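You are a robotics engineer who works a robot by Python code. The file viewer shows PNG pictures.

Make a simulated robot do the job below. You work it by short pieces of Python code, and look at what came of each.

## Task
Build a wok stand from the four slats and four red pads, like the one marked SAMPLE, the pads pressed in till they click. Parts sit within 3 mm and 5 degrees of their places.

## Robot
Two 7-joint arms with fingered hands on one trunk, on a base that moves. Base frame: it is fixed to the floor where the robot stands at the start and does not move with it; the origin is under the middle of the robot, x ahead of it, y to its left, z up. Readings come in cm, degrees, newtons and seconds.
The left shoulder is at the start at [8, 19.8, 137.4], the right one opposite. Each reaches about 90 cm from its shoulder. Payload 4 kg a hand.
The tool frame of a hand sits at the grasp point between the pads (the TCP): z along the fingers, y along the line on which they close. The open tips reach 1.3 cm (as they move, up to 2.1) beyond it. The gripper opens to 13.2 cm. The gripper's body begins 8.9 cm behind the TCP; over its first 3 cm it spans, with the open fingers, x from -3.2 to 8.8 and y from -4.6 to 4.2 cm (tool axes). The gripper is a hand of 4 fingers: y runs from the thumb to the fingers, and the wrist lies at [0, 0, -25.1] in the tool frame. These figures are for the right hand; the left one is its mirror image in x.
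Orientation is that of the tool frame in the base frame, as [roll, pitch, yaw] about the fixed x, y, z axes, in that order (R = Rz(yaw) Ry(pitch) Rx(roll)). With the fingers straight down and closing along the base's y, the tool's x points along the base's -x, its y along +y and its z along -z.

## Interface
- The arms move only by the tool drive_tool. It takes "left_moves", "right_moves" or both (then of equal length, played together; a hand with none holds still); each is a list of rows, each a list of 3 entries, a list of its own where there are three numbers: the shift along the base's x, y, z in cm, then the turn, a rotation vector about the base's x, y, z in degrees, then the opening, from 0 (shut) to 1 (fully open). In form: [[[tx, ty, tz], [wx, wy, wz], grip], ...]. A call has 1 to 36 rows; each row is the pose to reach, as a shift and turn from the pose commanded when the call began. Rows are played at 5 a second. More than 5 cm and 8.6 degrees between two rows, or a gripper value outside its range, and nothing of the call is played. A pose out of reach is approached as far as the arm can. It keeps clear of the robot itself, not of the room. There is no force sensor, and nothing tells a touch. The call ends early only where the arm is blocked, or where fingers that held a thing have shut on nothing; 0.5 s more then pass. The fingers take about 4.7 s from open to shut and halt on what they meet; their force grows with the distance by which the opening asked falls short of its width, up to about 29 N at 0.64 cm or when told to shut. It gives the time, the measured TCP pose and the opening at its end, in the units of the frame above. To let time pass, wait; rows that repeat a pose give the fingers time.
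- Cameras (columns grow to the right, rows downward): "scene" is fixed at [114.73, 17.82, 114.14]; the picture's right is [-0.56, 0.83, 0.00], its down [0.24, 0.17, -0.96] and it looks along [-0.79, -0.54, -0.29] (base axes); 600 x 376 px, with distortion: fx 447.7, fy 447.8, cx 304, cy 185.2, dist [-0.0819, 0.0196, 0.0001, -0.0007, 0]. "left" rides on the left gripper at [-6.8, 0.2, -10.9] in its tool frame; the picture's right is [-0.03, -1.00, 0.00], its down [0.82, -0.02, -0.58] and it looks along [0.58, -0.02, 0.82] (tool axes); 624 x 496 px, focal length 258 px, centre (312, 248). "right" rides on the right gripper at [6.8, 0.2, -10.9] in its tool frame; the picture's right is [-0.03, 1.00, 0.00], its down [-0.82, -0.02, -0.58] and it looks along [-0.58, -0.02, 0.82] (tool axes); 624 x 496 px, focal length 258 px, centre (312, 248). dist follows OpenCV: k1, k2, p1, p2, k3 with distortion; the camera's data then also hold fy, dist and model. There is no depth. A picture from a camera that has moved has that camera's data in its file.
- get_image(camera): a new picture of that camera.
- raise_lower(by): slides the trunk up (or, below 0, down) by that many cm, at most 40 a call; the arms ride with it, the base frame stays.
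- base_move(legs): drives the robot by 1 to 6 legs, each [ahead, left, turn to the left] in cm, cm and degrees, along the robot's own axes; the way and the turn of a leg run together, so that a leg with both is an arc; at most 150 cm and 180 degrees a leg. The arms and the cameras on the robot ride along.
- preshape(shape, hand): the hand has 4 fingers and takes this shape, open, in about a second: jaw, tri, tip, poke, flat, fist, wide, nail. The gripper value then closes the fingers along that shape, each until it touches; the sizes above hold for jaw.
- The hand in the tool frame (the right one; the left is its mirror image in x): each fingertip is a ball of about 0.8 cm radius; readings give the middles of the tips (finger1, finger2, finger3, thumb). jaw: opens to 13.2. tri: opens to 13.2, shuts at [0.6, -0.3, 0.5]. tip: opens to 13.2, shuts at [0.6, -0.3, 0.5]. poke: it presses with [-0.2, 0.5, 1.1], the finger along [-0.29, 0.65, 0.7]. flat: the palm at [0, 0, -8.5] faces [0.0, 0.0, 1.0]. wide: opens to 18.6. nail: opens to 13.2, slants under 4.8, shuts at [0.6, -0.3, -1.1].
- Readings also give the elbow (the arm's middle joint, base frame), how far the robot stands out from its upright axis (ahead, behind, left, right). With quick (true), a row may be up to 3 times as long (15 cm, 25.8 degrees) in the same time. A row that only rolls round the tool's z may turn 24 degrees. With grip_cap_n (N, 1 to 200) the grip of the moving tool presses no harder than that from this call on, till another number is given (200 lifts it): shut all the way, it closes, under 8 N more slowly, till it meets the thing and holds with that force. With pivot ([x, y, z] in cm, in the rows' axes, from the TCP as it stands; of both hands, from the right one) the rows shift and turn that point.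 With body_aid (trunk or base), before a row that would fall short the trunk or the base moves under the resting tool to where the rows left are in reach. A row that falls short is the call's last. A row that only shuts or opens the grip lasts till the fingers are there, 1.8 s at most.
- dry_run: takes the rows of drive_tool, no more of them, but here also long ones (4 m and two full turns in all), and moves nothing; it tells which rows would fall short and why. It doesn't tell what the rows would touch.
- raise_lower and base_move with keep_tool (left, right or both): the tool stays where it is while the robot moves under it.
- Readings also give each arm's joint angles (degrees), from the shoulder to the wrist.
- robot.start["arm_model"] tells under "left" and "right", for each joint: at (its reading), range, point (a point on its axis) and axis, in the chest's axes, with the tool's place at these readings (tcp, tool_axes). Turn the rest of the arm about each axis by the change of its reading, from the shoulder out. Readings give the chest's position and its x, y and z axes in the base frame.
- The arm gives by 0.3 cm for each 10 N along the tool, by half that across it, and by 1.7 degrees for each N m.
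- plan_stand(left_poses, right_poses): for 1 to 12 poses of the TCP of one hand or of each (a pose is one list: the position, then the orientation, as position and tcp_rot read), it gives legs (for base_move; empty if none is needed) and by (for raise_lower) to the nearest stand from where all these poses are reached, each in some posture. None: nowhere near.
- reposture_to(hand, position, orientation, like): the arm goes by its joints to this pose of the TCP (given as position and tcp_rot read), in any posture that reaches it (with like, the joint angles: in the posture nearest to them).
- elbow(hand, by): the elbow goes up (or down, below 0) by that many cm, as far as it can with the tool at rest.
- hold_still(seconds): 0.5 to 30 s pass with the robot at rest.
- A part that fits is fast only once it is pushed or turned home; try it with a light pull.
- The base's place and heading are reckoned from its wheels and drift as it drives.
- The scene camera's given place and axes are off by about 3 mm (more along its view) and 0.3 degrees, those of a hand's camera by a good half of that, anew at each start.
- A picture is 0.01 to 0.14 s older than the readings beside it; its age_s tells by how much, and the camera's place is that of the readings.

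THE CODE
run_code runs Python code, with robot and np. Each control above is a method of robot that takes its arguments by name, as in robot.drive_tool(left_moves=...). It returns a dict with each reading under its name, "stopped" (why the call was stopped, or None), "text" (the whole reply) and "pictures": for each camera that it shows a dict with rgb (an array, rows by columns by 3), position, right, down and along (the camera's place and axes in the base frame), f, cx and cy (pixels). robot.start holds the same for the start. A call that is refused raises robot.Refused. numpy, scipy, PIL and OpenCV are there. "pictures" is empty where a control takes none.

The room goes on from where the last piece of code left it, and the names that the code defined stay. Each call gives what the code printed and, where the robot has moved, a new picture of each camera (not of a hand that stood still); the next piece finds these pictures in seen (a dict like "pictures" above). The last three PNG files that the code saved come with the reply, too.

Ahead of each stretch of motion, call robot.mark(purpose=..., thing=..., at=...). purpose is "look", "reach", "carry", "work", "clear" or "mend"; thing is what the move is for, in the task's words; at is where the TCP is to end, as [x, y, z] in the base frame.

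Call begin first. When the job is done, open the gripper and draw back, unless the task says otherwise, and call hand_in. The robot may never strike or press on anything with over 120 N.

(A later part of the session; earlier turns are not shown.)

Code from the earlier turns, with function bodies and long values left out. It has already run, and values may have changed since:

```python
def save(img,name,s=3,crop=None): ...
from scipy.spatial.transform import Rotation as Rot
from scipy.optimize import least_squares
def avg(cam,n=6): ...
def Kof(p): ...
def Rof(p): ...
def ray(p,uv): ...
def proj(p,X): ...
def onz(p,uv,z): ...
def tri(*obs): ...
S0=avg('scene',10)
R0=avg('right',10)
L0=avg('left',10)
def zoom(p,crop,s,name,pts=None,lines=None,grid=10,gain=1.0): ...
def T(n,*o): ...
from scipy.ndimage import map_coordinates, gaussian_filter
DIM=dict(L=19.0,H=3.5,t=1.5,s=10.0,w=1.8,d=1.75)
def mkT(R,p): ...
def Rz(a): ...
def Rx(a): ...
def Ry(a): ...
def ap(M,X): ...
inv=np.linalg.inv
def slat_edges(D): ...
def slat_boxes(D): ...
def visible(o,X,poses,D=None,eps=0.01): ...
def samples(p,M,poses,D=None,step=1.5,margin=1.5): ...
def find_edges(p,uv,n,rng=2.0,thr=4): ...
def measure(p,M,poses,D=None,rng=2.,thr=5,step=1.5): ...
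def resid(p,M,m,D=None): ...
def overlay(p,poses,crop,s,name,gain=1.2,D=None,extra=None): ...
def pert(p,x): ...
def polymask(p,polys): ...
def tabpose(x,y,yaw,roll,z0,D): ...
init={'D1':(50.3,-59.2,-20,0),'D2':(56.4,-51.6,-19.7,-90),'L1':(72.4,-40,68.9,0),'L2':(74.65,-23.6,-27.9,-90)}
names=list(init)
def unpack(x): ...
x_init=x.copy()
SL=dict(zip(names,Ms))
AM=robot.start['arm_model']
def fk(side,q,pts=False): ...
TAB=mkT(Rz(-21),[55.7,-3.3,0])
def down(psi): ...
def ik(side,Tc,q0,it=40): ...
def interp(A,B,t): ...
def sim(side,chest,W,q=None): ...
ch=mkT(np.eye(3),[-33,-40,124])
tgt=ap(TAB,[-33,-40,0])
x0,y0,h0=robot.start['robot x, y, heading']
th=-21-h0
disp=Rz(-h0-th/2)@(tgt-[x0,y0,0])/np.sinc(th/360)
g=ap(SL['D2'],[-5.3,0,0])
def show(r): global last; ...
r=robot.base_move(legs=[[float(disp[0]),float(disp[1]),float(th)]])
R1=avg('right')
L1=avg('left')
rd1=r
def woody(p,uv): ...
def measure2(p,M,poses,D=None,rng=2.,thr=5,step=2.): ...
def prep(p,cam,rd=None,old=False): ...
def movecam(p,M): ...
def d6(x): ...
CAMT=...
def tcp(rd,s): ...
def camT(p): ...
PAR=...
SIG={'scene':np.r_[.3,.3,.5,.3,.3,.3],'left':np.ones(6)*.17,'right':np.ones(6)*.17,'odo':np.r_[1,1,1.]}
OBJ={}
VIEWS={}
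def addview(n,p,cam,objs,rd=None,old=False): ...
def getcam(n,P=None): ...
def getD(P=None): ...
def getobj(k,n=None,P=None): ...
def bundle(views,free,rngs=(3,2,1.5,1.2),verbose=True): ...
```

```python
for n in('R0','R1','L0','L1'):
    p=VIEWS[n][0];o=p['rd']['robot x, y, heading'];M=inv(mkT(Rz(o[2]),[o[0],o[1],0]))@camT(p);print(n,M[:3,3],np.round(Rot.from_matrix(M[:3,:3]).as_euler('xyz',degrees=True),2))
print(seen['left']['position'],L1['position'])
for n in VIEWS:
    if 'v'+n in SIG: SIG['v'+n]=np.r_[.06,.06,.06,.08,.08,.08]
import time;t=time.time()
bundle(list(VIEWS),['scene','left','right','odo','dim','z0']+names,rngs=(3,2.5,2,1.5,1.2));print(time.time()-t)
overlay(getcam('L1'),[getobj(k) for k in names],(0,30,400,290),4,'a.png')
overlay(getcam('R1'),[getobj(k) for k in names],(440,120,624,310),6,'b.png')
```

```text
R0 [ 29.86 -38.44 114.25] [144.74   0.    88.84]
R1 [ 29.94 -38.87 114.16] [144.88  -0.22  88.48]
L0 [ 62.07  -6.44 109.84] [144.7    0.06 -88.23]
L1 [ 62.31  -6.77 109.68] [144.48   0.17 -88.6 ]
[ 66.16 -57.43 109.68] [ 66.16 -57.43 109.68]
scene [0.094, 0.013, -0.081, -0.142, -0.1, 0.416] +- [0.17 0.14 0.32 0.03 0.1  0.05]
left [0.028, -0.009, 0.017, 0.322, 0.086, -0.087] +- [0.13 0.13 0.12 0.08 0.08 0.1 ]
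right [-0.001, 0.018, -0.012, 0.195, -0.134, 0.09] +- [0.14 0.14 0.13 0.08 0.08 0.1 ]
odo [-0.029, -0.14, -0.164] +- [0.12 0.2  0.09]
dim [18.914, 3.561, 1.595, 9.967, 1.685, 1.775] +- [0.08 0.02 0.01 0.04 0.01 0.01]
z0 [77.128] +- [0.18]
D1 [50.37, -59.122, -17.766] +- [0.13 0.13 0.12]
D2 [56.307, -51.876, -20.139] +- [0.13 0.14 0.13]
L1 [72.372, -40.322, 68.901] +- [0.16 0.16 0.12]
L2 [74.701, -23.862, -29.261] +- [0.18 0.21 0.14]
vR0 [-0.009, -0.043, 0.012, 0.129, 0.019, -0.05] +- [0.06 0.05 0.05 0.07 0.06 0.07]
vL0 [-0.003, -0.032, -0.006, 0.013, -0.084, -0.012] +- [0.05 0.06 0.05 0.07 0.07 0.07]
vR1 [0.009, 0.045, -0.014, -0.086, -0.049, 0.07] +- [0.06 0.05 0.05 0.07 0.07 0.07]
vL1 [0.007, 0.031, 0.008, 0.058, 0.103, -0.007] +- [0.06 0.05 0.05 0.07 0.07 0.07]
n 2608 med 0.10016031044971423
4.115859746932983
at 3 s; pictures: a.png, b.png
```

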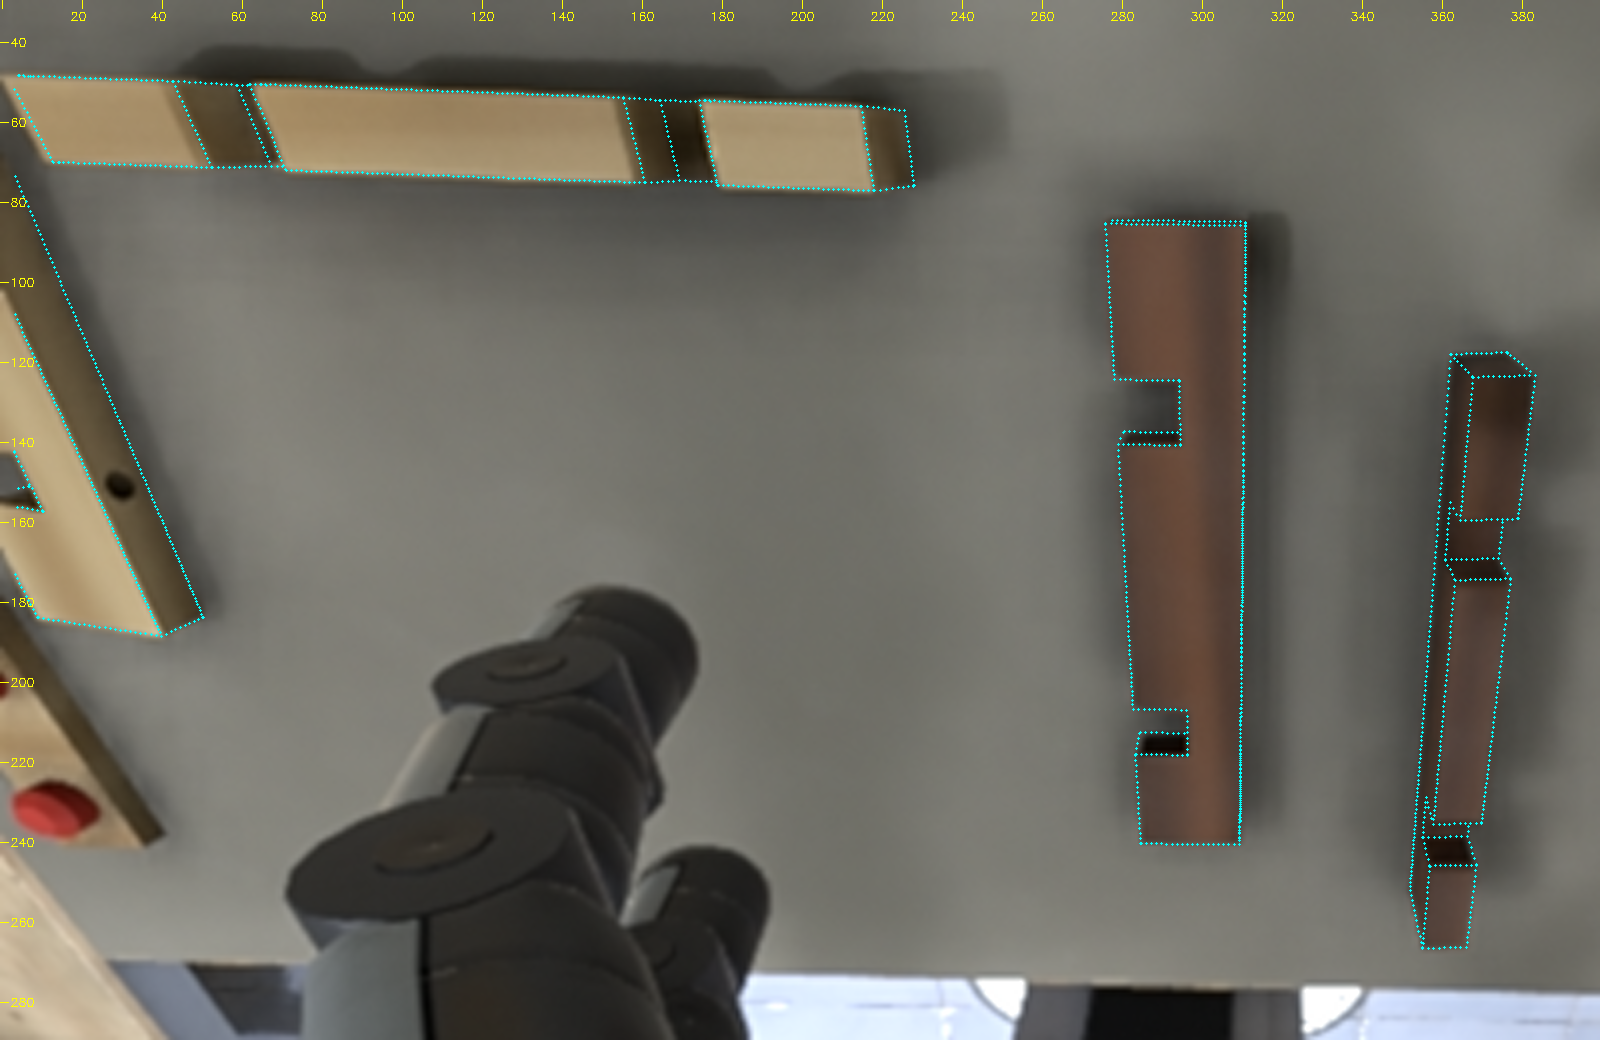

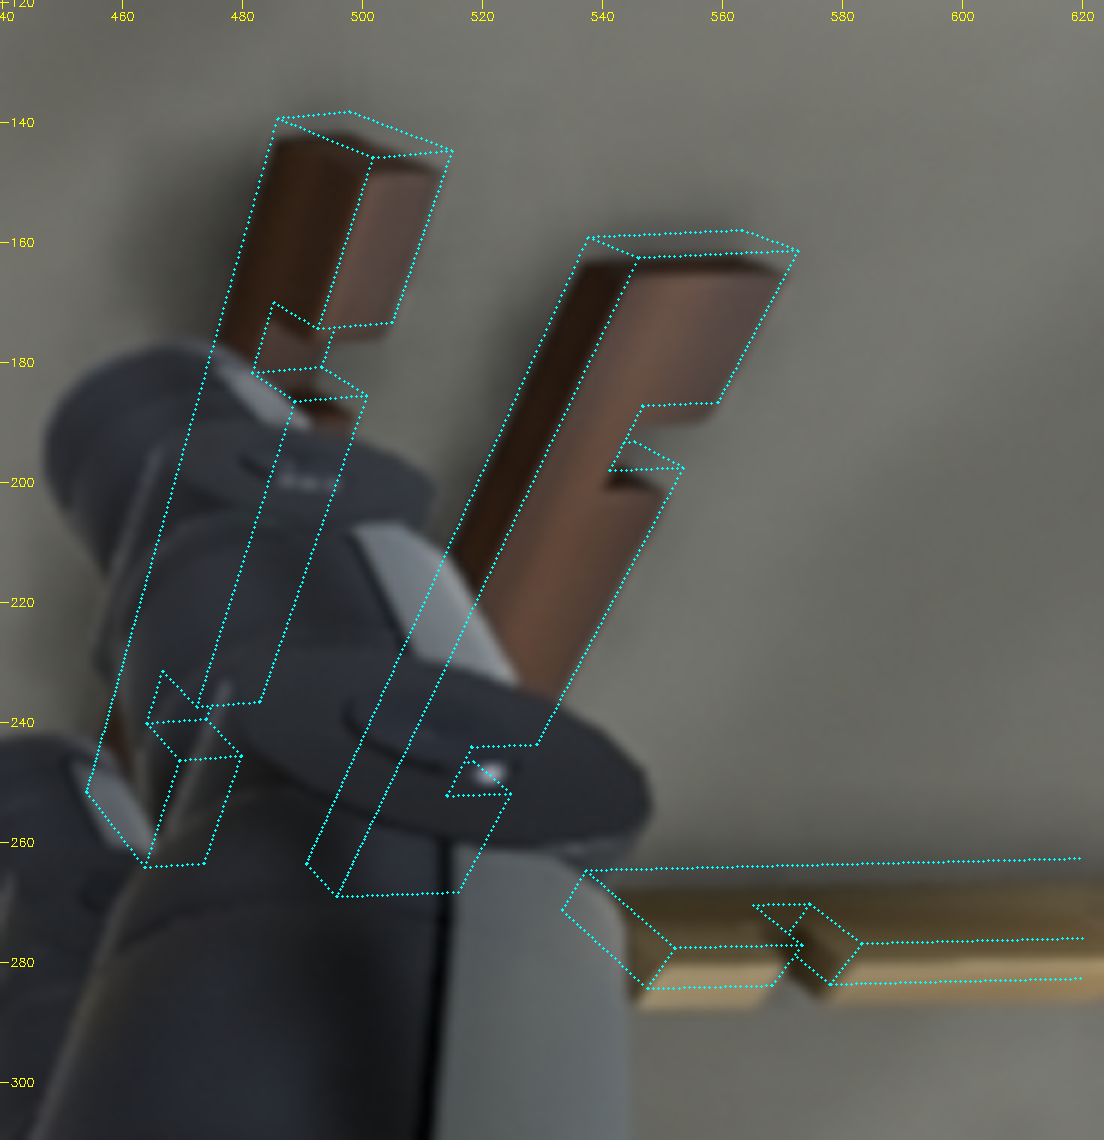

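```python
def lock(n,guess=None,rngs=(6,4,3,2,1.5)):
    s=SIG['v'+n];SIG['v'+n]=np.r_[.3,.3,.3,.6,.6,.4]
    if guess is not None: PAR['v'+n]=np.array(guess,float)
    bundle([n],[],rngs=rngs);SIG['v'+n]=s
lock('R1',[0,0,0,.7,.1,0],(3,2,1.5))
bundle(list(VIEWS),['scene','left','right','odo','dim','z0']+names,rngs=(2,2,1.5,1.2,1.2))
overlay(getcam('R1'),[getobj(k) for k in names],(440,120,624,310),5,'b.png')
```

```text
vR1 [-0.021, 0.187, -0.173, 0.253, 0.082, -0.505] +- [0.07 0.09 0.1  0.12 0.1  0.08]
n 314 med 0.12652754712216435
scene [0.109, 0.001, -0.046, -0.138, -0.093, 0.407] +- [0.17 0.14 0.32 0.03 0.1  0.05]
left [0.054, -0.049, 0.001, 0.279, 0.029, 0.001] +- [0.13 0.13 0.12 0.08 0.08 0.1 ]
right [0.019, -0.008, -0.039, 0.327, -0.07, -0.031] +- [0.14 0.14 0.13 0.08 0.08 0.09]
odo [0.109, -0.205, -0.377] +- [0.12 0.2  0.08]
dim [18.912, 3.559, 1.593, 9.966, 1.689, 1.772] +- [0.08 0.02 0.01 0.04 0.01 0.01]
z0 [77.143] +- [0.18]
D1 [50.403, -59.129, -17.96] +- [0.13 0.13 0.12]
D2 [56.368, -51.908, -20.347] +- [0.13 0.14 0.12]
L1 [72.474, -40.418, 68.699] +- [0.16 0.16 0.12]
L2 [74.862, -23.972, -29.458] +- [0.18 0.21 0.14]
vR0 [-0.025, -0.013, 0.014, 0.024, -0.032, 0.065] +- [0.05 0.05 0.05 0.07 0.06 0.07]
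vL0 [-0.02, -0.021, 0.02, -0.021, -0.039, -0.079] +- [0.05 0.06 0.05 0.07 0.07 0.07]
vR1 [0.027, 0.012, -0.019, 0.048, 0.017, -0.072] +- [0.05 0.05 0.05 0.07 0.07 0.07]
vL1 [0.027, 0.015, -0.02, 0.082, 0.046, 0.079] +- [0.05 0.05 0.05 0.07 0.06 0.07]
n 2733 med 0.1007198294439463
at 3 s; pictures: b.png
```

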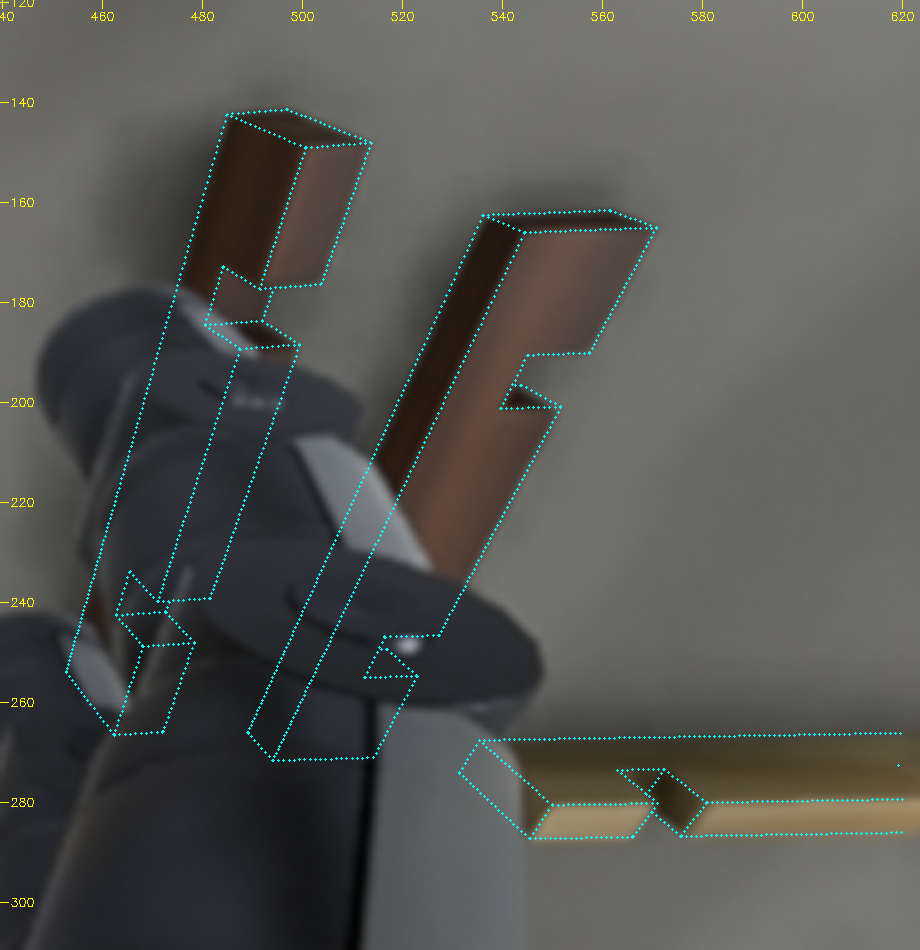

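```python
CMD={s:tcp(last,s) for s in('left','right')};GR={'left':1.,'right':1.}
def rowof(s,M,g):
    return [[float(v) for v in M[:3,3]-CMD[s][:3,3]],[float(v) for v in np.degrees(Rot.from_matrix(M[:3,:3]@CMD[s][:3,:3].T).as_rotvec())],float(np.clip(g,0,1))]
def dist(A,B): return np.linalg.norm(A[:3,3]-B[:3,3]),np.degrees(Rot.from_matrix(A[:3,:3]@B[:3,:3].T).magnitude())
def dense(W,blend=.35,n=40):
    # poses through waypoints W with rounded corners
    if len(W)==2: return [interp(W[0],W[1],t) for t in np.linspace(0,1,n)]
    out=[];a=W[0]
    for i in range(1,len(W)-1):
        l1=max(dist(W[i-1],W[i])[0],1e-3);l2=max(dist(W[i],W[i+1])[0],1e-3);rr=blend*min(l1,l2)
        p=interp(W[i],W[i-1],rr/l1);q=interp(W[i],W[i+1],rr/l2)
        out+=[interp(a,p,t) for t in np.linspace(0,1,n,endpoint=False)]
        out+=[interp(interp(p,W[i],t),interp(W[i],q,t),t) for t in np.linspace(0,1,n//2,endpoint=False)];a=q
    return out+[interp(a,W[-1],t) for t in np.linspace(0,1,n)]
def cost(Dn,v,w): return np.r_[0,np.cumsum([max(d/v,a/w,1e-7) for d,a in(dist(A,B) for A,B in zip(Dn[:-1],Dn[1:]))])]
def timed(Dn,N,v,w):
    c=cost(Dn,v,w);k=np.arange(N);sp=np.minimum(1,np.minimum((k+.7)/2.2,(N-k-.3)/2.7));s=np.cumsum(sp)/sp.sum()*c[-1]
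    out=[]
    for x in s:
        i=min(np.searchsorted(c,x,side='right')-1,len(Dn)-2);out.append(interp(Dn[i],Dn[i+1],min(1,(x-c[i])/(c[i+1]-c[i]))))
    return out
def plan(paths,grips={},v=4.,w=8.,nmin=1):
    Dn={s:(W if len(W)>15 else dense([CMD[s]]+list(W))) for s,W in paths.items()}
    N=max([nmin]+[int(np.ceil(cost(d,v,w)[-1]+2)) for d in Dn.values()]+[int(np.ceil(abs(g-GR[s])*23.5)) for s,g in grips.items()])
    PL={}
    for s,d in Dn.items():
        Ps=timed(d,N,v,w);g1=grips.get(s,GR[s]);PL[s]=[(M,GR[s]+(g1-GR[s])*(i+1)/N) for i,M in enumerate(Ps)]
    return PL
def kw(PL): return {s+'_moves':[rowof(s,M,g) for M,g in L] for s,L in PL.items()}
def dry(PL): 
    r=robot.dry_run(**kw(PL));print(len(list(PL.values())[0]),'rows:',r['text']);return r
def brief(r):
    global last
    last=r;print('t',r['time'],'stopped',r['stopped'],'chest z',r['chest position'][2])
    for s in('left','right'):
        M=tcp(r,s);print(s,'tab',(inv(TAB)@M)[:3,3],'err',M[:3,3]-CMD[s][:3,3],np.degrees(Rot.from_matrix(M[:3,:3]@CMD[s][:3,:3].T).as_rotvec()),'open',r[s+'_opening'],'q',r[s+'_joint angles'],'tips',r[s+'_fingertips'])
def run(PL,**k):
    r=robot.drive_tool(**kw(PL),**k)
    for s,L in PL.items(): CMD[s]=L[-1][0].copy();GR[s]=L[-1][1]
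    brief(r)
    if r['stopped']: print(r['text'])
    return r
def chestT(r): return mkT(np.array(r['chest axes']).T,r['chest position'])
def up(M,dz): return mkT(np.eye(3),[0,0,dz])@M
def back(M,d): return M@mkT(np.eye(3),[0,0,-d])
def mark(p,t,M): robot.mark(purpose=p,thing=t,at=[round(float(v),1) for v in M[:3,3]])
CH=chestT(last)
Z0=PAR['z0'][0]
g=ap(getobj('D2'),[5.3,0,0]);G_D2=mkT(down(PAR['D2'][2]+180),[g[0],g[1],Z0+1.5])
Lpre=TAB@mkT(Rx(-90)@down(0),[15,-35,105])
qe,e=ik('left',inv(CH)@Lpre,[10,0,30,60,125,-110,0]);print(qe,e)
q0=np.array(last['left_joint angles'])
E0=CMD['left']@inv(CH@fk('left',q0))
pathL=[interp(E0,np.eye(4),t)@CH@fk('left',q0+(qe-q0)*t) for t in np.linspace(0,1,60)]
for M in pathL[::6]: M=inv(TAB)@M;print(M[:3,3],M[:3,2])
print(cost(pathL,4.8,8.4)[-1])
PL=plan({'left':pathL,'right':[up(G_D2,15)]},{'left':.3,'right':.42},v=4.8,w=8.4)
print(len(PL['left']))
try: dry(PL)
except robot.Refused as e: print(e)
```

```text
[  14.96   -0.33   26.7    66.17  139.6  -132.75  -38.56] 6.168893971772492e-05
[ 22.05 -47.    98.78] [-0.  0. -1.]
[ 31.02 -37.62  98.36] [ 0.31  0.21 -0.93]
[ 39.16 -30.6  101.2 ] [ 0.61  0.32 -0.73]
[ 45.25 -26.55 106.24] [ 0.84  0.32 -0.44]
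[ 48.4  -25.49 112.08] [ 0.97  0.2  -0.13]
[ 48.14 -26.89 117.24] [ 0.99 -0.02  0.15]
[ 44.57 -29.83 120.44] [ 0.89 -0.29  0.36]
[ 38.26 -33.14 120.75] [ 0.69 -0.57  0.44]
[ 30.21 -35.64 117.8 ] [ 0.44 -0.81  0.39]
[ 21.64 -36.33 111.79] [ 0.19 -0.96  0.22]
24.770179681747948
27
27 rows: left hand would fall short: row 27 (row 27: joint 3, 7 at its end (1 is at the shoulder); short by 0.6 cm and 178.0 degrees; another posture of the arm reaches the last pose; with body_aid the robot looks for a place from which the rows are in reach)
left fingertips at the last pose, as now bent (base frame): [[55.3, -41.0, 112.6], [58.7, -42.3, 112.6], [58.7, -42.2, 97.8], [55.3, -40.9, 97.8]]
right fingertips at the last pose, as now bent (base frame): [[62.2, -45.8, 93.3], [65.6, -47.1, 93.4], [60.5, -61.0, 93.4], [57.1, -59.7, 93.4]]
at 3 s; pictures: scene
```

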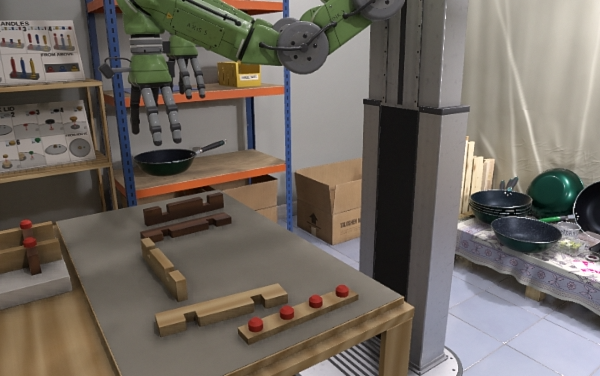

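```python
def kw(PL):
    out={}
    for s,L in PL.items():
        rows=[rowof(s,M,g) for M,g in L];prev=np.zeros(3)
        for r in rows:
            v=np.array(r[1]);a=np.linalg.norm(v)
            if a>90:
                v2=v/a*(a-360)
                if np.linalg.norm(v2-prev)<np.linalg.norm(v-prev): v=v2
            r[1]=[float(c) for c in v];prev=v
        out[s+'_moves']=rows
    return out
def shrink(path,k):
    out=[]
    for t,M in zip(np.linspace(0,1,len(path)),path):
        l=path[0][:3,3]*(1-t)+path[-1][:3,3]*t;out.append(mkT(M[:3,:3],l+k*(M[:3,3]-l)))
    return out
for k in(1,.7,.5):
    PL=plan({'left':shrink(pathL,k),'right':[up(G_D2,15)]},{'left':.3,'right':.42},v=4.8,w=8.4)
    print(k)
    try: dry(PL)
    except robot.Refused as e: print(e)
    print([round(dist(a[0],b[0])[0]) for a,b in zip(PL['left'],PL['right'])])
```

```text
1
27 rows: every row is in reach
left fingertips at the last pose, as now bent (base frame): [[55.3, -41.0, 112.6], [58.7, -42.3, 112.6], [58.7, -42.2, 97.8], [55.3, -40.9, 97.8]]
right fingertips at the last pose, as now bent (base frame): [[62.2, -45.8, 93.3], [65.6, -47.1, 93.4], [60.5, -61.0, 93.4], [57.1, -59.7, 93.4]]
[38, 41, 44, 46, 49, 51, 53, 54, 55, 55, 55, 55, 54, 52, 50, 48, 45, 42, 38, 34, 31, 27, 23, 20, 18, 17, 17]
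0.7
27 rows: every row is in reach
left fingertips at the last pose, as now bent (base frame): [[55.3, -41.0, 112.6], [58.7, -42.3, 112.6], [58.7, -42.2, 97.8], [55.3, -40.9, 97.8]]
right fingertips at the last pose, as now bent (base frame): [[62.2, -45.8, 93.3], [65.6, -47.1, 93.4], [60.5, -61.0, 93.4], [57.1, -59.7, 93.4]]
[38, 39, 41, 43, 44, 45, 46, 46, 46, 46, 46, 45, 43, 42, 40, 38, 36, 33, 31, 28, 25, 23, 21, 19, 18, 17, 17]
0.5
27 rows: every row is in reach
left fingertips at the last pose, as now bent (base frame): [[55.3, -41.0, 112.6], [58.7, -42.3, 112.6], [58.7, -42.2, 97.8], [55.3, -40.9, 97.8]]
right fingertips at the last pose, as now bent (base frame): [[62.2, -45.8, 93.3], [65.6, -47.1, 93.4], [60.5, -61.0, 93.4], [57.1, -59.7, 93.4]]
[38, 38, 39, 40, 40, 41, 41, 41, 40, 40, 39, 38, 37, 35, 34, 32, 30, 28, 26, 24, 22, 21, 19, 18, 18, 17, 17]
at 3 s; pictures: scene
```

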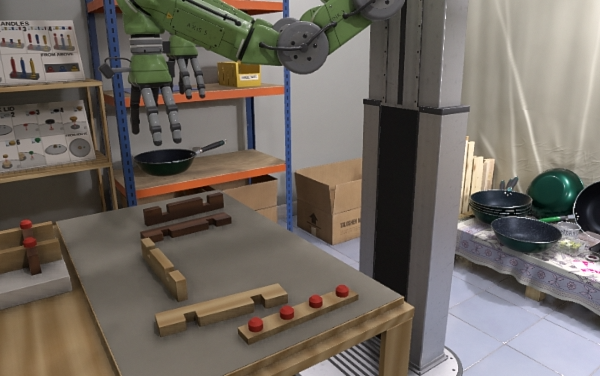

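```python
def spheres(s,M,g):
    h=g*6.6+.8;S=[]
    for x in(-1.8,1.8):
        for sg in(-1,1):
            for t in np.linspace(0,1,9): S.append([x,sg*(h*(1-t)+2.3*t+1.8*np.sin(np.pi*t)),.5-9.4*t,.95])
    S+=[[0,0,-11.5,4.6],[0,0,-15,3.8],[0,0,-19,4],[0,0,-25,6],[0,0,-28,6],[(7.4 if s=='right' else -7.4),0,-11.8,2.2]]
    S=np.array(S);return ap(M,S[:,:3]),S[:,3]
def clear(Ml,gl,Mr,gr):
    a,ra=spheres('left',Ml,gl);b,rb=spheres('right',Mr,gr)
    return (np.linalg.norm(a[:,None]-b[None],axis=2)-ra[:,None]-rb[None]).min()
def clearPL(PL):
    N=len(list(PL.values())[0]);L=PL.get('left',[(CMD['left'],GR['left'])]*N);R=PL.get('right',[(CMD['right'],GR['right'])]*N)
    c=np.array([clear(*a,*b) for a,b in zip(L,R)]);print('clear',c.round(1));return c.min()
PL=plan({'left':shrink(pathL,.5),'right':[up(G_D2,15)]},{'left':.3,'right':.42},v=4.8,w=8.4)
if clearPL(PL)>3:
    mark('reach','the flat dark slat',G_D2)
    r=run(PL)
```

```text
clear [21.4 22.1 19.6 17.5 15.7 14.4 13.8 13.8 14.2 14.1 14.1 14.6 15.1 15.9
 16.4 15.7 14.9 13.3 11.6  9.3  7.3  5.9  5.4  5.3  5.2  5.5  5.8]
t 9.7 stopped None chest z 137.34
left tab [ 15.03 -34.76 105.21] err [0.11 0.21 0.21] [ 0.19 -0.07 -0.2 ] open 3.89 q [15.1, 16.3, -9.5, 90.7, -137.2, 133.0, 48.6] tips [[-1.82, 2.82, 0.63], [1.87, 2.83, 0.62], [1.75, -2.81, 0.53], [-1.78, -2.74, 0.56]]
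right tab [ 23.3  -44.61  93.84] err [0.12 0.45 0.2 ] [-0.03 -0.09 -0.15] open 5.41 q [-17.6, 13.5, 41.4, 50.8, 130.4, 133.6, 57.7] tips [[1.77, 3.46, 0.49], [-1.82, 3.46, 0.46], [-1.82, -3.63, 0.53], [1.79, -3.6, 0.6]]
at 10 s; pictures: scene, right, left
```

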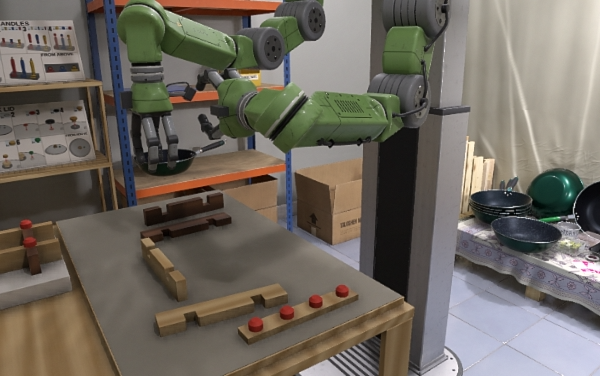

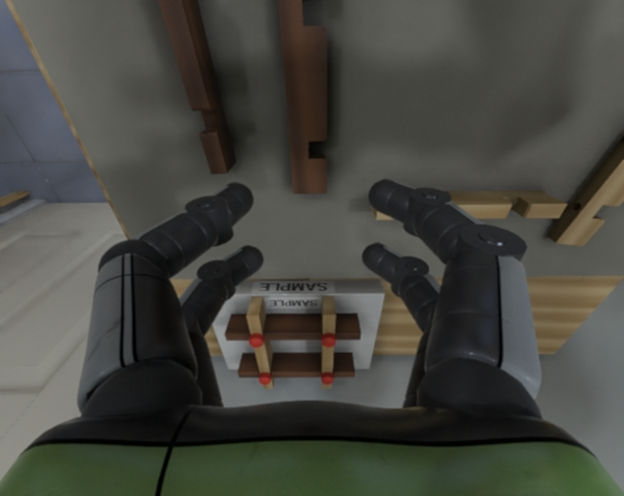

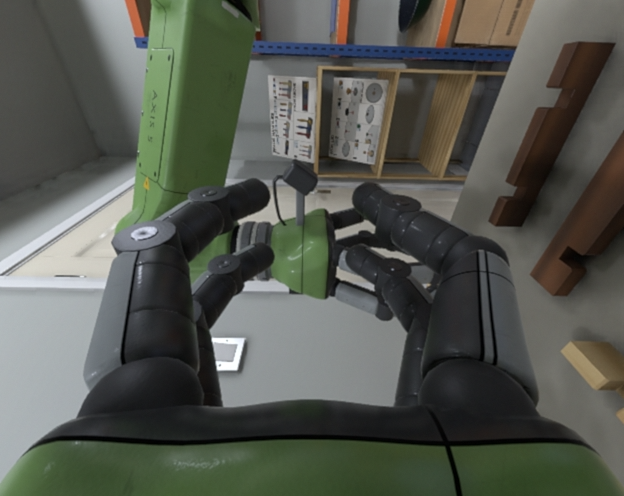

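```python
def snap(n,cam,objs):
    p=avg(cam,5);addview(n,p,cam,objs,last);return p
snap('R2','right',names);snap('L2v','left',names);S2=avg('scene')
for s in('left','right'): CMD[s]=tcp(last,s)
lock('R2');lock('L2v')
bundle(list(VIEWS),['scene','left','right','odo','dim','z0']+names,rngs=(2,1.5,1.2))
for n in('R2','L2v'):
    p=VIEWS[n][0];print(n);print(np.round(inv(tcp(p['rd'],p['cam']))@camT(p),4).tolist())
overlay(getcam('R2'),[getobj(k) for k in names],(140,0,624,260),3,'a.png')
overlay(getcam('L2v'),[getobj(k) for k in names],(440,20,624,420),3,'b.png')
zoom(VIEWS['R2'][0],(200,270,400,400),7,'c.png',gain=1.4)
```

```text
vR2 [0.03, -0.066, 0.047, -0.087, -0.252, 0.122] +- [0.02 0.04 0.02 0.1  0.03 0.02]
n 905 med 0.06871029955376794
vL2v [0.251, 0.008, 0.011, -0.172, 0.077, -0.052] +- [0.03 0.07 0.03 0.07 0.05 0.07]
n 771 med 0.08085713319687002
scene [0.096, -0.156, -0.093, -0.141, -0.1, 0.357] +- [0.13 0.08 0.15 0.03 0.07 0.05]
left [0.123, -0.081, -0.042, 0.09, 0.104, -0.06] +- [0.09 0.06 0.08 0.06 0.05 0.06]
right [-0.002, -0.046, -0.103, 0.253, -0.13, -0.017] +- [0.09 0.07 0.08 0.06 0.06 0.06]
odo [0.049, -0.146, -0.32] +- [0.08 0.07 0.07]
dim [18.935, 3.559, 1.588, 9.979, 1.696, 1.793] +- [0.03 0.01 0.   0.02 0.01 0.01]
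z0 [77.267] +- [0.09]
D1 [50.35, -59.123, -17.781] +- [0.05 0.08 0.08]
D2 [56.311, -51.896, -20.143] +- [0.05 0.08 0.07]
L1 [72.403, -40.39, 68.806] +- [0.05 0.08 0.07]
L2 [74.761, -23.932, -29.326] +- [0.06 0.09 0.1 ]
vR0 [-0.036, 0.004, -0.026, 0.014, 0.007, -0.006] +- [0.05 0.05 0.04 0.06 0.06 0.06]
vL0 [-0.032, -0.015, -0.007, -0.013, -0.082, -0.008] +- [0.05 0.05 0.05 0.07 0.06 0.07]
vR1 [0.034, 0.009, -0.06, 0.041, 0.098, -0.094] +- [0.05 0.05 0.05 0.06 0.05 0.05]
vL1 [-0.053, 0.053, -0.072, 0.086, 0.03, 0.048] +- [0.05 0.05 0.05 0.06 0.06 0.06]
vR2 [0.001, -0.005, 0.018, 0.001, -0.075, 0.054] +- [0.03 0.03 0.03 0.05 0.05 0.05]
vL2v [0.025, -0.012, 0.019, -0.03, 0.042, -0.03] +- [0.03 0.03 0.03 0.05 0.05 0.05]
n 4412 med 0.08805990720656266
R2
[[-0.0249, -0.8162, -0.5773, 6.8476], [0.9997, -0.0194, -0.0157, 0.1764], [0.0017, -0.5775, 0.8164, -10.892], [0.0, 0.0, 0.0, 1.0]]
L2v
[[-0.0258, 0.8147, 0.5793, -6.9145], [-0.9997, -0.0217, -0.014, 0.1613], [0.0012, -0.5795, 0.815, -11.08], [0.0, 0.0, 0.0, 1.0]]
at 10 s; pictures: a.png, b.png, c.png
```

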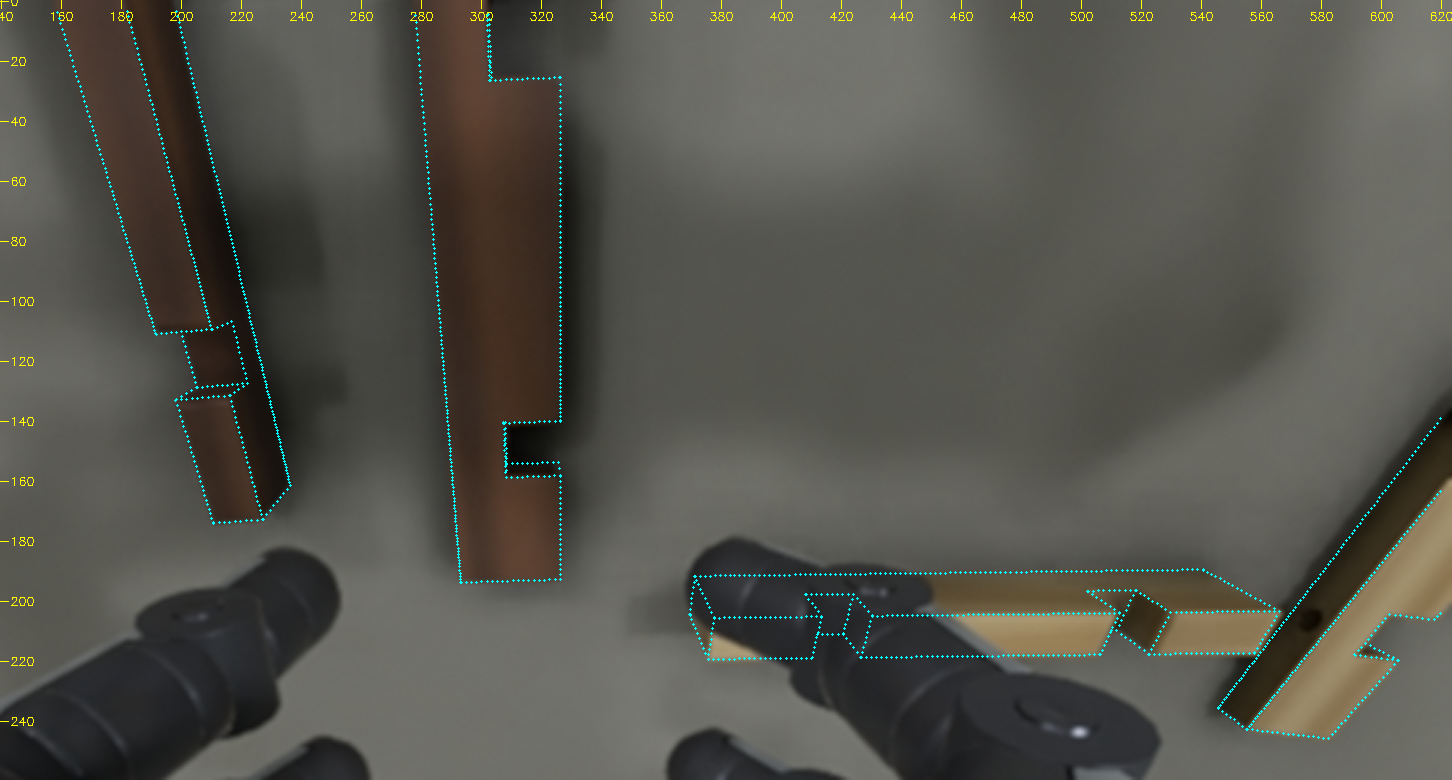

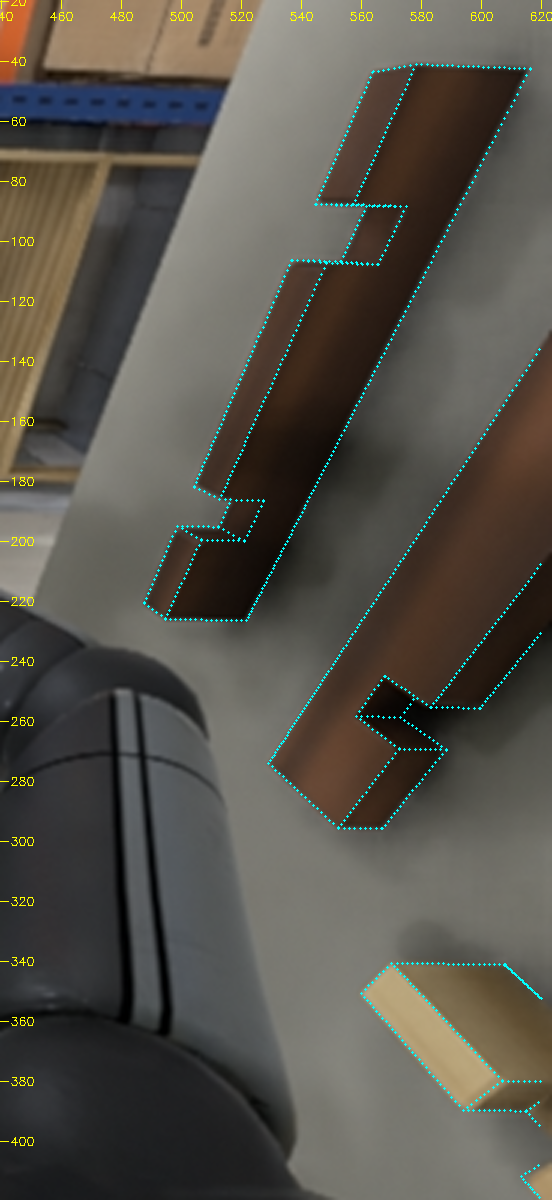

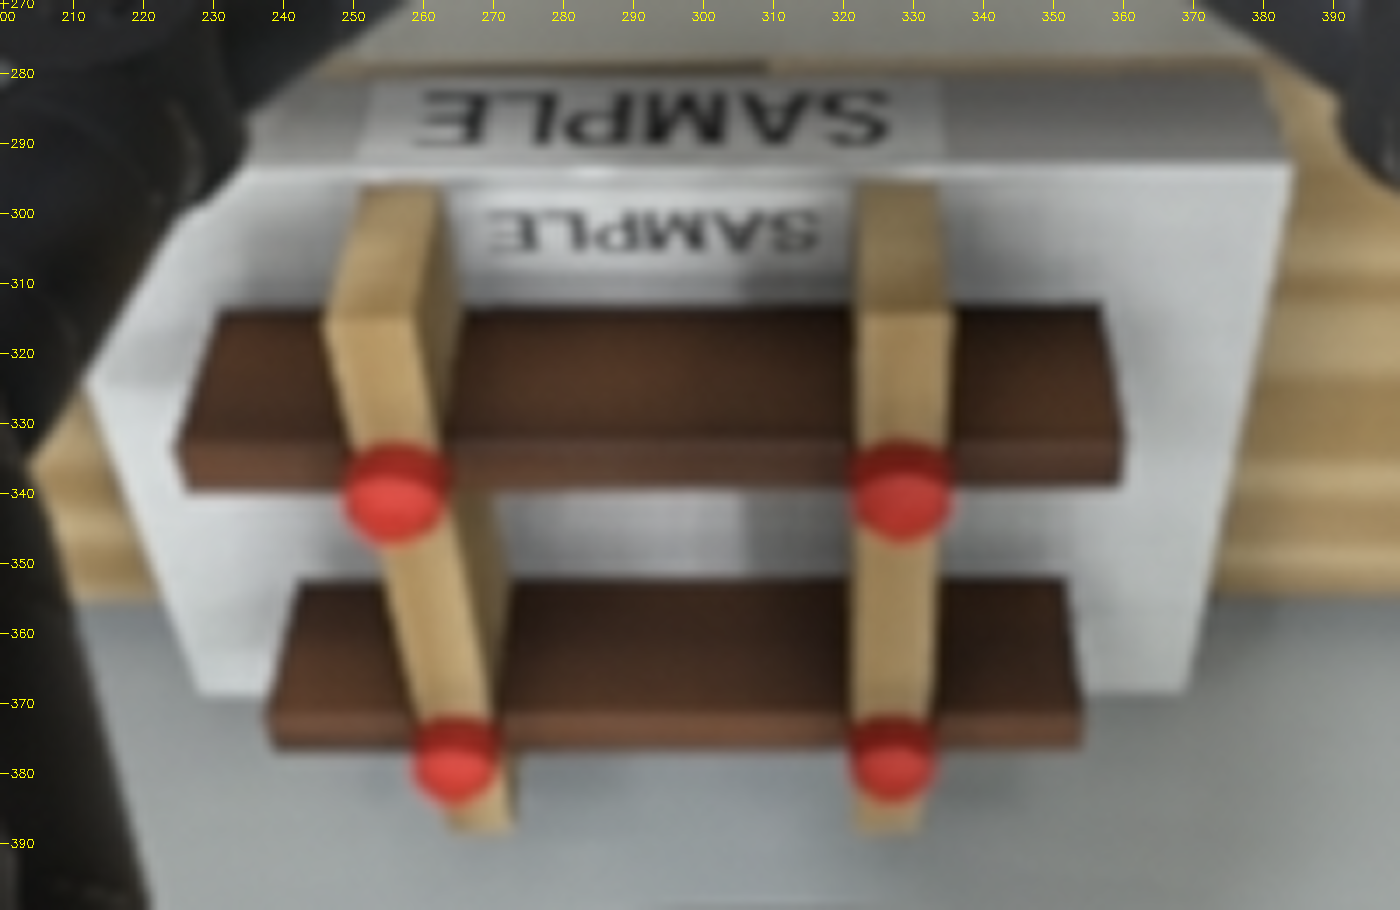

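```python
mark('reach','the flat dark slat',G_D2)
r=robot.raise_lower(by=-10)
for s in CMD: CMD[s]=up(CMD[s],-10)
brief(r)
snap('R3','right',names);snap('L3','left',names)
lock('R3');lock('L3')
bundle(list(VIEWS),['scene','left','right','odo','dim','z0']+names,rngs=(2,1.5,1.2))
for n in('R3','L3'):
    p=VIEWS[n][0];print(n);print(np.round(inv(tcp(p['rd'],p['cam']))@camT(p),4).tolist())
overlay(getcam('R3'),[getobj(k) for k in names],(0,0,624,420),2.5,'a.png',gain=1.5)
```

```text
t 11.4 stopped None chest z 127.32
left tab [ 14.94 -34.8   95.3 ] err [-0.09  0.    0.09] [-0.13 -0.06  0.2 ] open 3.89 q [15.1, 16.3, -9.5, 91.0, -137.1, 133.0, 48.8] tips [[-1.82, 2.82, 0.63], [1.87, 2.83, 0.62], [1.75, -2.81, 0.53], [-1.78, -2.74, 0.56]]
right tab [ 23.2  -44.73  83.83] err [-0.13 -0.07 -0.01] [0. 0. 0.] open 5.41 q [-17.6, 12.7, 43.5, 49.0, 131.0, 132.7, 58.3] tips [[1.77, 3.46, 0.49], [-1.82, 3.46, 0.46], [-1.82, -3.63, 0.53], [1.79, -3.6, 0.6]]
vR3 [-0.048, 0.094, 0.162, -0.041, 0.0, -0.039] +- [0.01 0.02 0.01 0.06 0.03 0.02]
n 971 med 0.05736377872718587
vL3 [0.033, 0.118, -0.042, -0.022, 0.088, -0.055] +- [0.02 0.02 0.02 0.03 0.05 0.03]
n 704 med 0.0919034642849136
scene [0.195, -0.194, 0.009, -0.13, -0.17, 0.306] +- [0.13 0.08 0.14 0.03 0.07 0.05]
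left [0.101, -0.059, -0.042, 0.044, 0.165, -0.127] +- [0.08 0.06 0.08 0.06 0.04 0.05]
right [-0.052, 0.014, -0.049, 0.294, -0.025, -0.085] +- [0.09 0.06 0.07 0.05 0.05 0.05]
odo [-0.038, -0.2, -0.311] +- [0.07 0.07 0.06]
dim [18.912, 3.547, 1.575, 9.968, 1.712, 1.796] +- [0.03 0.01 0.   0.01 0.   0.  ]
z0 [77.347] +- [0.09]
D1 [50.327, -59.103, -17.635] +- [0.05 0.08 0.06]
D2 [56.27, -51.879, -20.036] +- [0.04 0.08 0.06]
L1 [72.32, -40.362, 68.913] +- [0.05 0.08 0.06]
L2 [74.64, -23.936, -29.204] +- [0.05 0.09 0.09]
vR0 [-0.023, 0.016, -0.038, -0.02, -0.003, -0.017] +- [0.05 0.05 0.04 0.05 0.05 0.06]
vL0 [-0.016, -0.017, -0.004, -0.004, -0.084, -0.002] +- [0.05 0.05 0.05 0.07 0.06 0.06]
vR1 [0.063, 0.0, -0.067, 0.042, 0.102, -0.07] +- [0.05 0.05 0.05 0.06 0.05 0.05]
vL1 [-0.059, 0.051, -0.062, 0.06, 0.035, 0.035] +- [0.04 0.05 0.05 0.06 0.05 0.05]
vR2 [0.01, -0.041, -0.036, 0.073, -0.061, 0.072] +- [0.02 0.02 0.02 0.05 0.04 0.04]
vL2v [0.02, -0.032, 0.042, 0.011, 0.001, -0.049] +- [0.02 0.03 0.02 0.04 0.04 0.04]
vR3 [-0.021, 0.037, 0.06, -0.049, 0.002, -0.033] +- [0.02 0.02 0.02 0.05 0.04 0.04]
vL3 [0.002, 0.022, -0.027, -0.037, 0.047, 0.015] +- [0.02 0.03 0.02 0.04 0.04 0.04]
n 6081 med 0.08150484160055906
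R3
[[-0.0271, -0.8154, -0.5783, 6.9433], [0.9996, -0.0211, -0.0172, 0.2901], [0.0018, -0.5786, 0.8156, -11.0121], [0.0, 0.0, 0.0, 1.0]]
L3
[[-0.026, 0.8168, 0.5763, -6.8618], [-0.9997, -0.021, -0.0155, 0.2028], [-0.0005, -0.5765, 0.8171, -11.0126], [0.0, 0.0, 0.0, 1.0]]
at 11 s; pictures: scene, right, left, a.png
```

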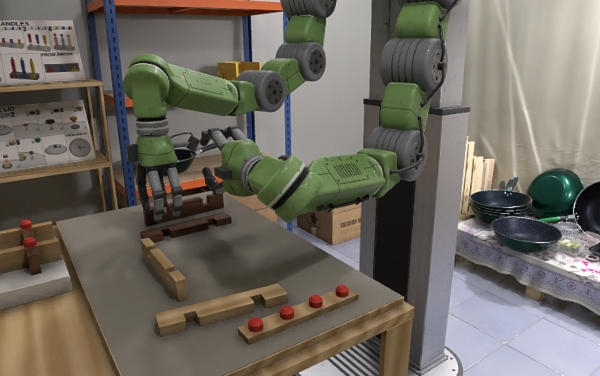

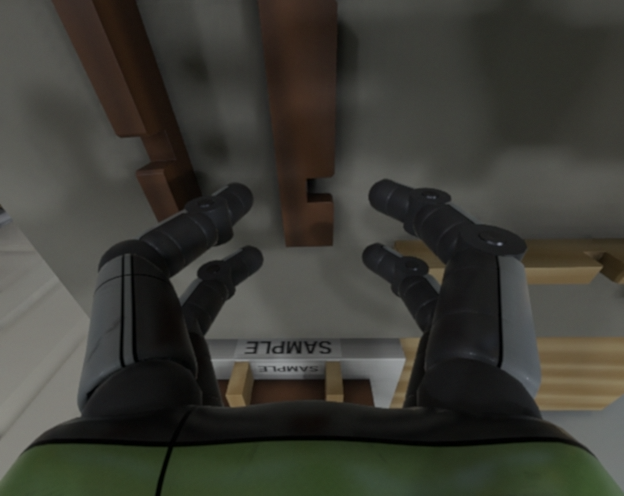

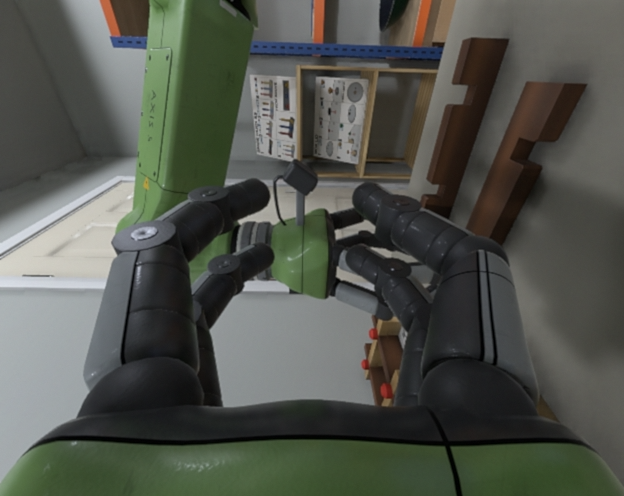

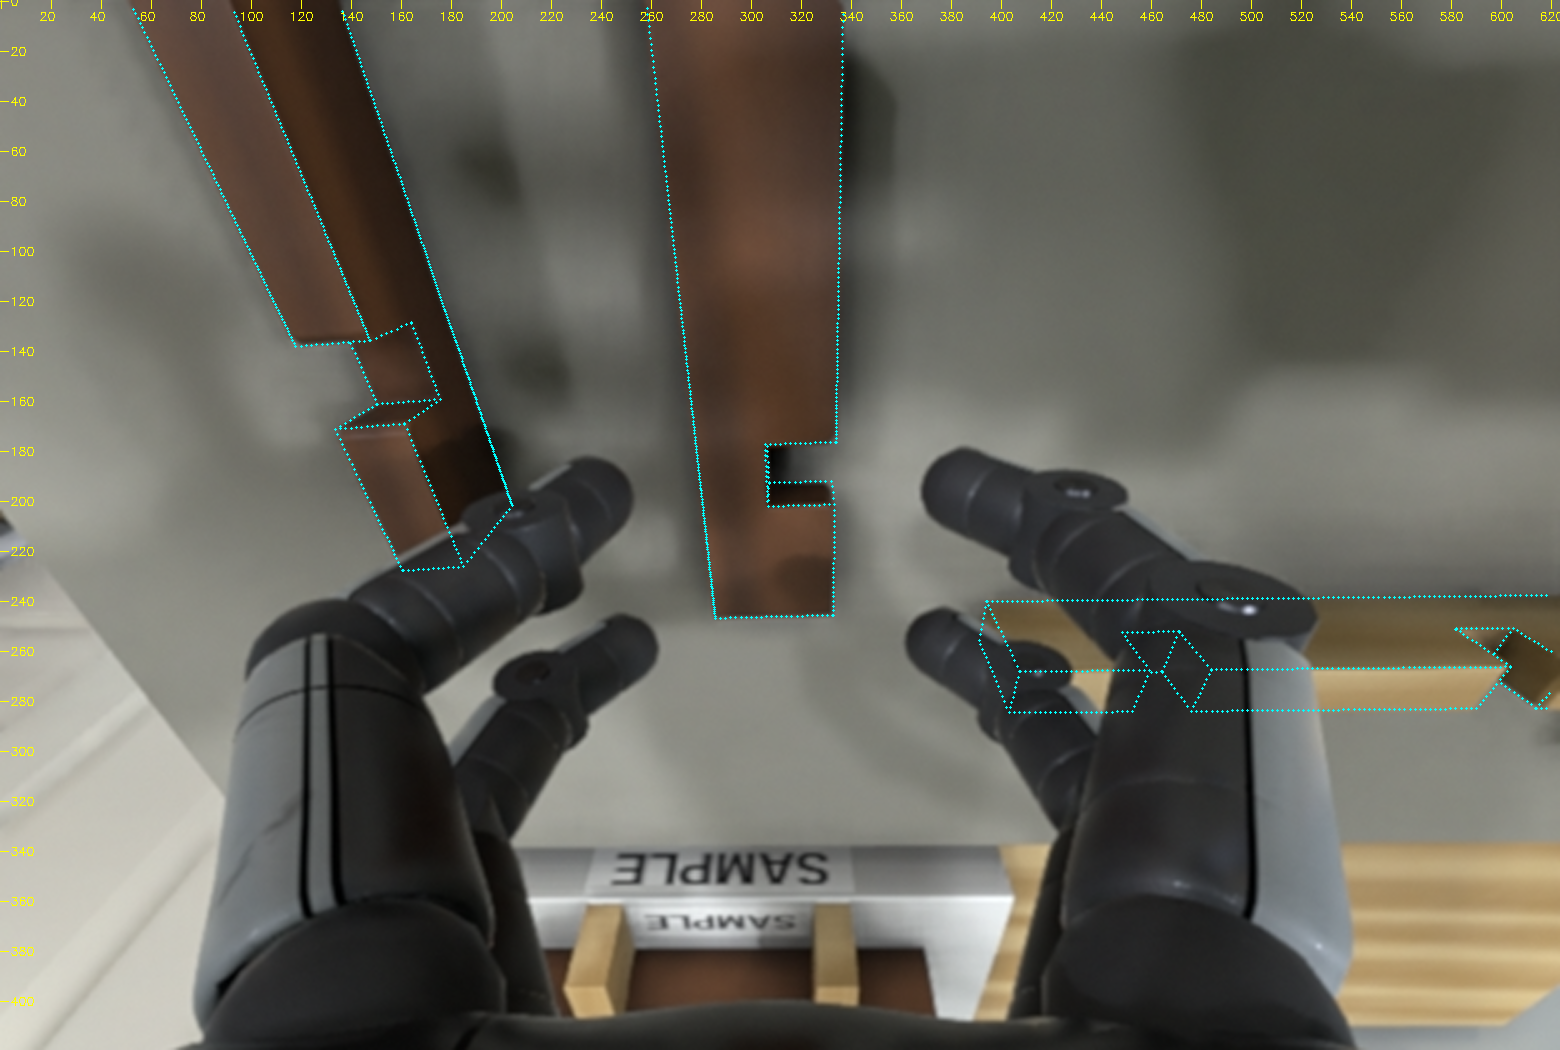

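```python
def meanT(Ts): return mkT(Rot.from_matrix([T[:3,:3] for T in Ts]).mean().as_matrix(),np.mean([T[:3,3] for T in Ts],0))
def updCAMT():
    for s in('left','right'):
        CAMT[s]=meanT([inv(tcp(p['rd'],s))@camT(p) for p,_ in VIEWS.values() if p['cam']==s])
updCAMT();print(CAMT)
def viewtcp(n,P=None):
    P=P or PAR;p=VIEWS[n][0];return camT(pert(p,P['v'+n]))@inv(CAMT[p['cam']])
def ballpts(c,X,r=.8):
    out=[]
    for x in X:
        v=x-c['position'];v/=np.linalg.norm(v);a=np.cross(v,c['down']);a/=np.linalg.norm(a);b=np.cross(v,a)
        out+=[x+r*(np.cos(t)*a+np.sin(t)*b) for t in np.linspace(0,6.28,50)]
    return np.array(out)
for n,s,f in(('R3','right','a.png'),('L3','left','b.png')):
    c=getcam(n);X=ap(viewtcp(n),last[s+'_fingertips'])
    overlay(c,[],(190,165,440,290),6,f,gain=2,extra=ballpts(c,X))
zoom(VIEWS['L3'][0],(425,50,545,180),9,'c.png',gain=1.8)
```

```text
{'right': array([[ -0.03,  -0.82,  -0.58,   6.84],
       [  1.  ,  -0.02,  -0.02,   0.22],
       [  0.  ,  -0.58,   0.82, -10.97],
       [  0.  ,   0.  ,   0.  ,   1.  ]]), 'left': array([[ -0.03,   0.82,   0.58,  -6.93],
       [ -1.  ,  -0.02,  -0.01,   0.2 ],
       [ -0.  ,  -0.58,   0.82, -11.  ],
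       [  0.  ,   0.  ,   0.  ,   1.  ]])}
at 11 s; pictures: a.png, b.png, c.png
```

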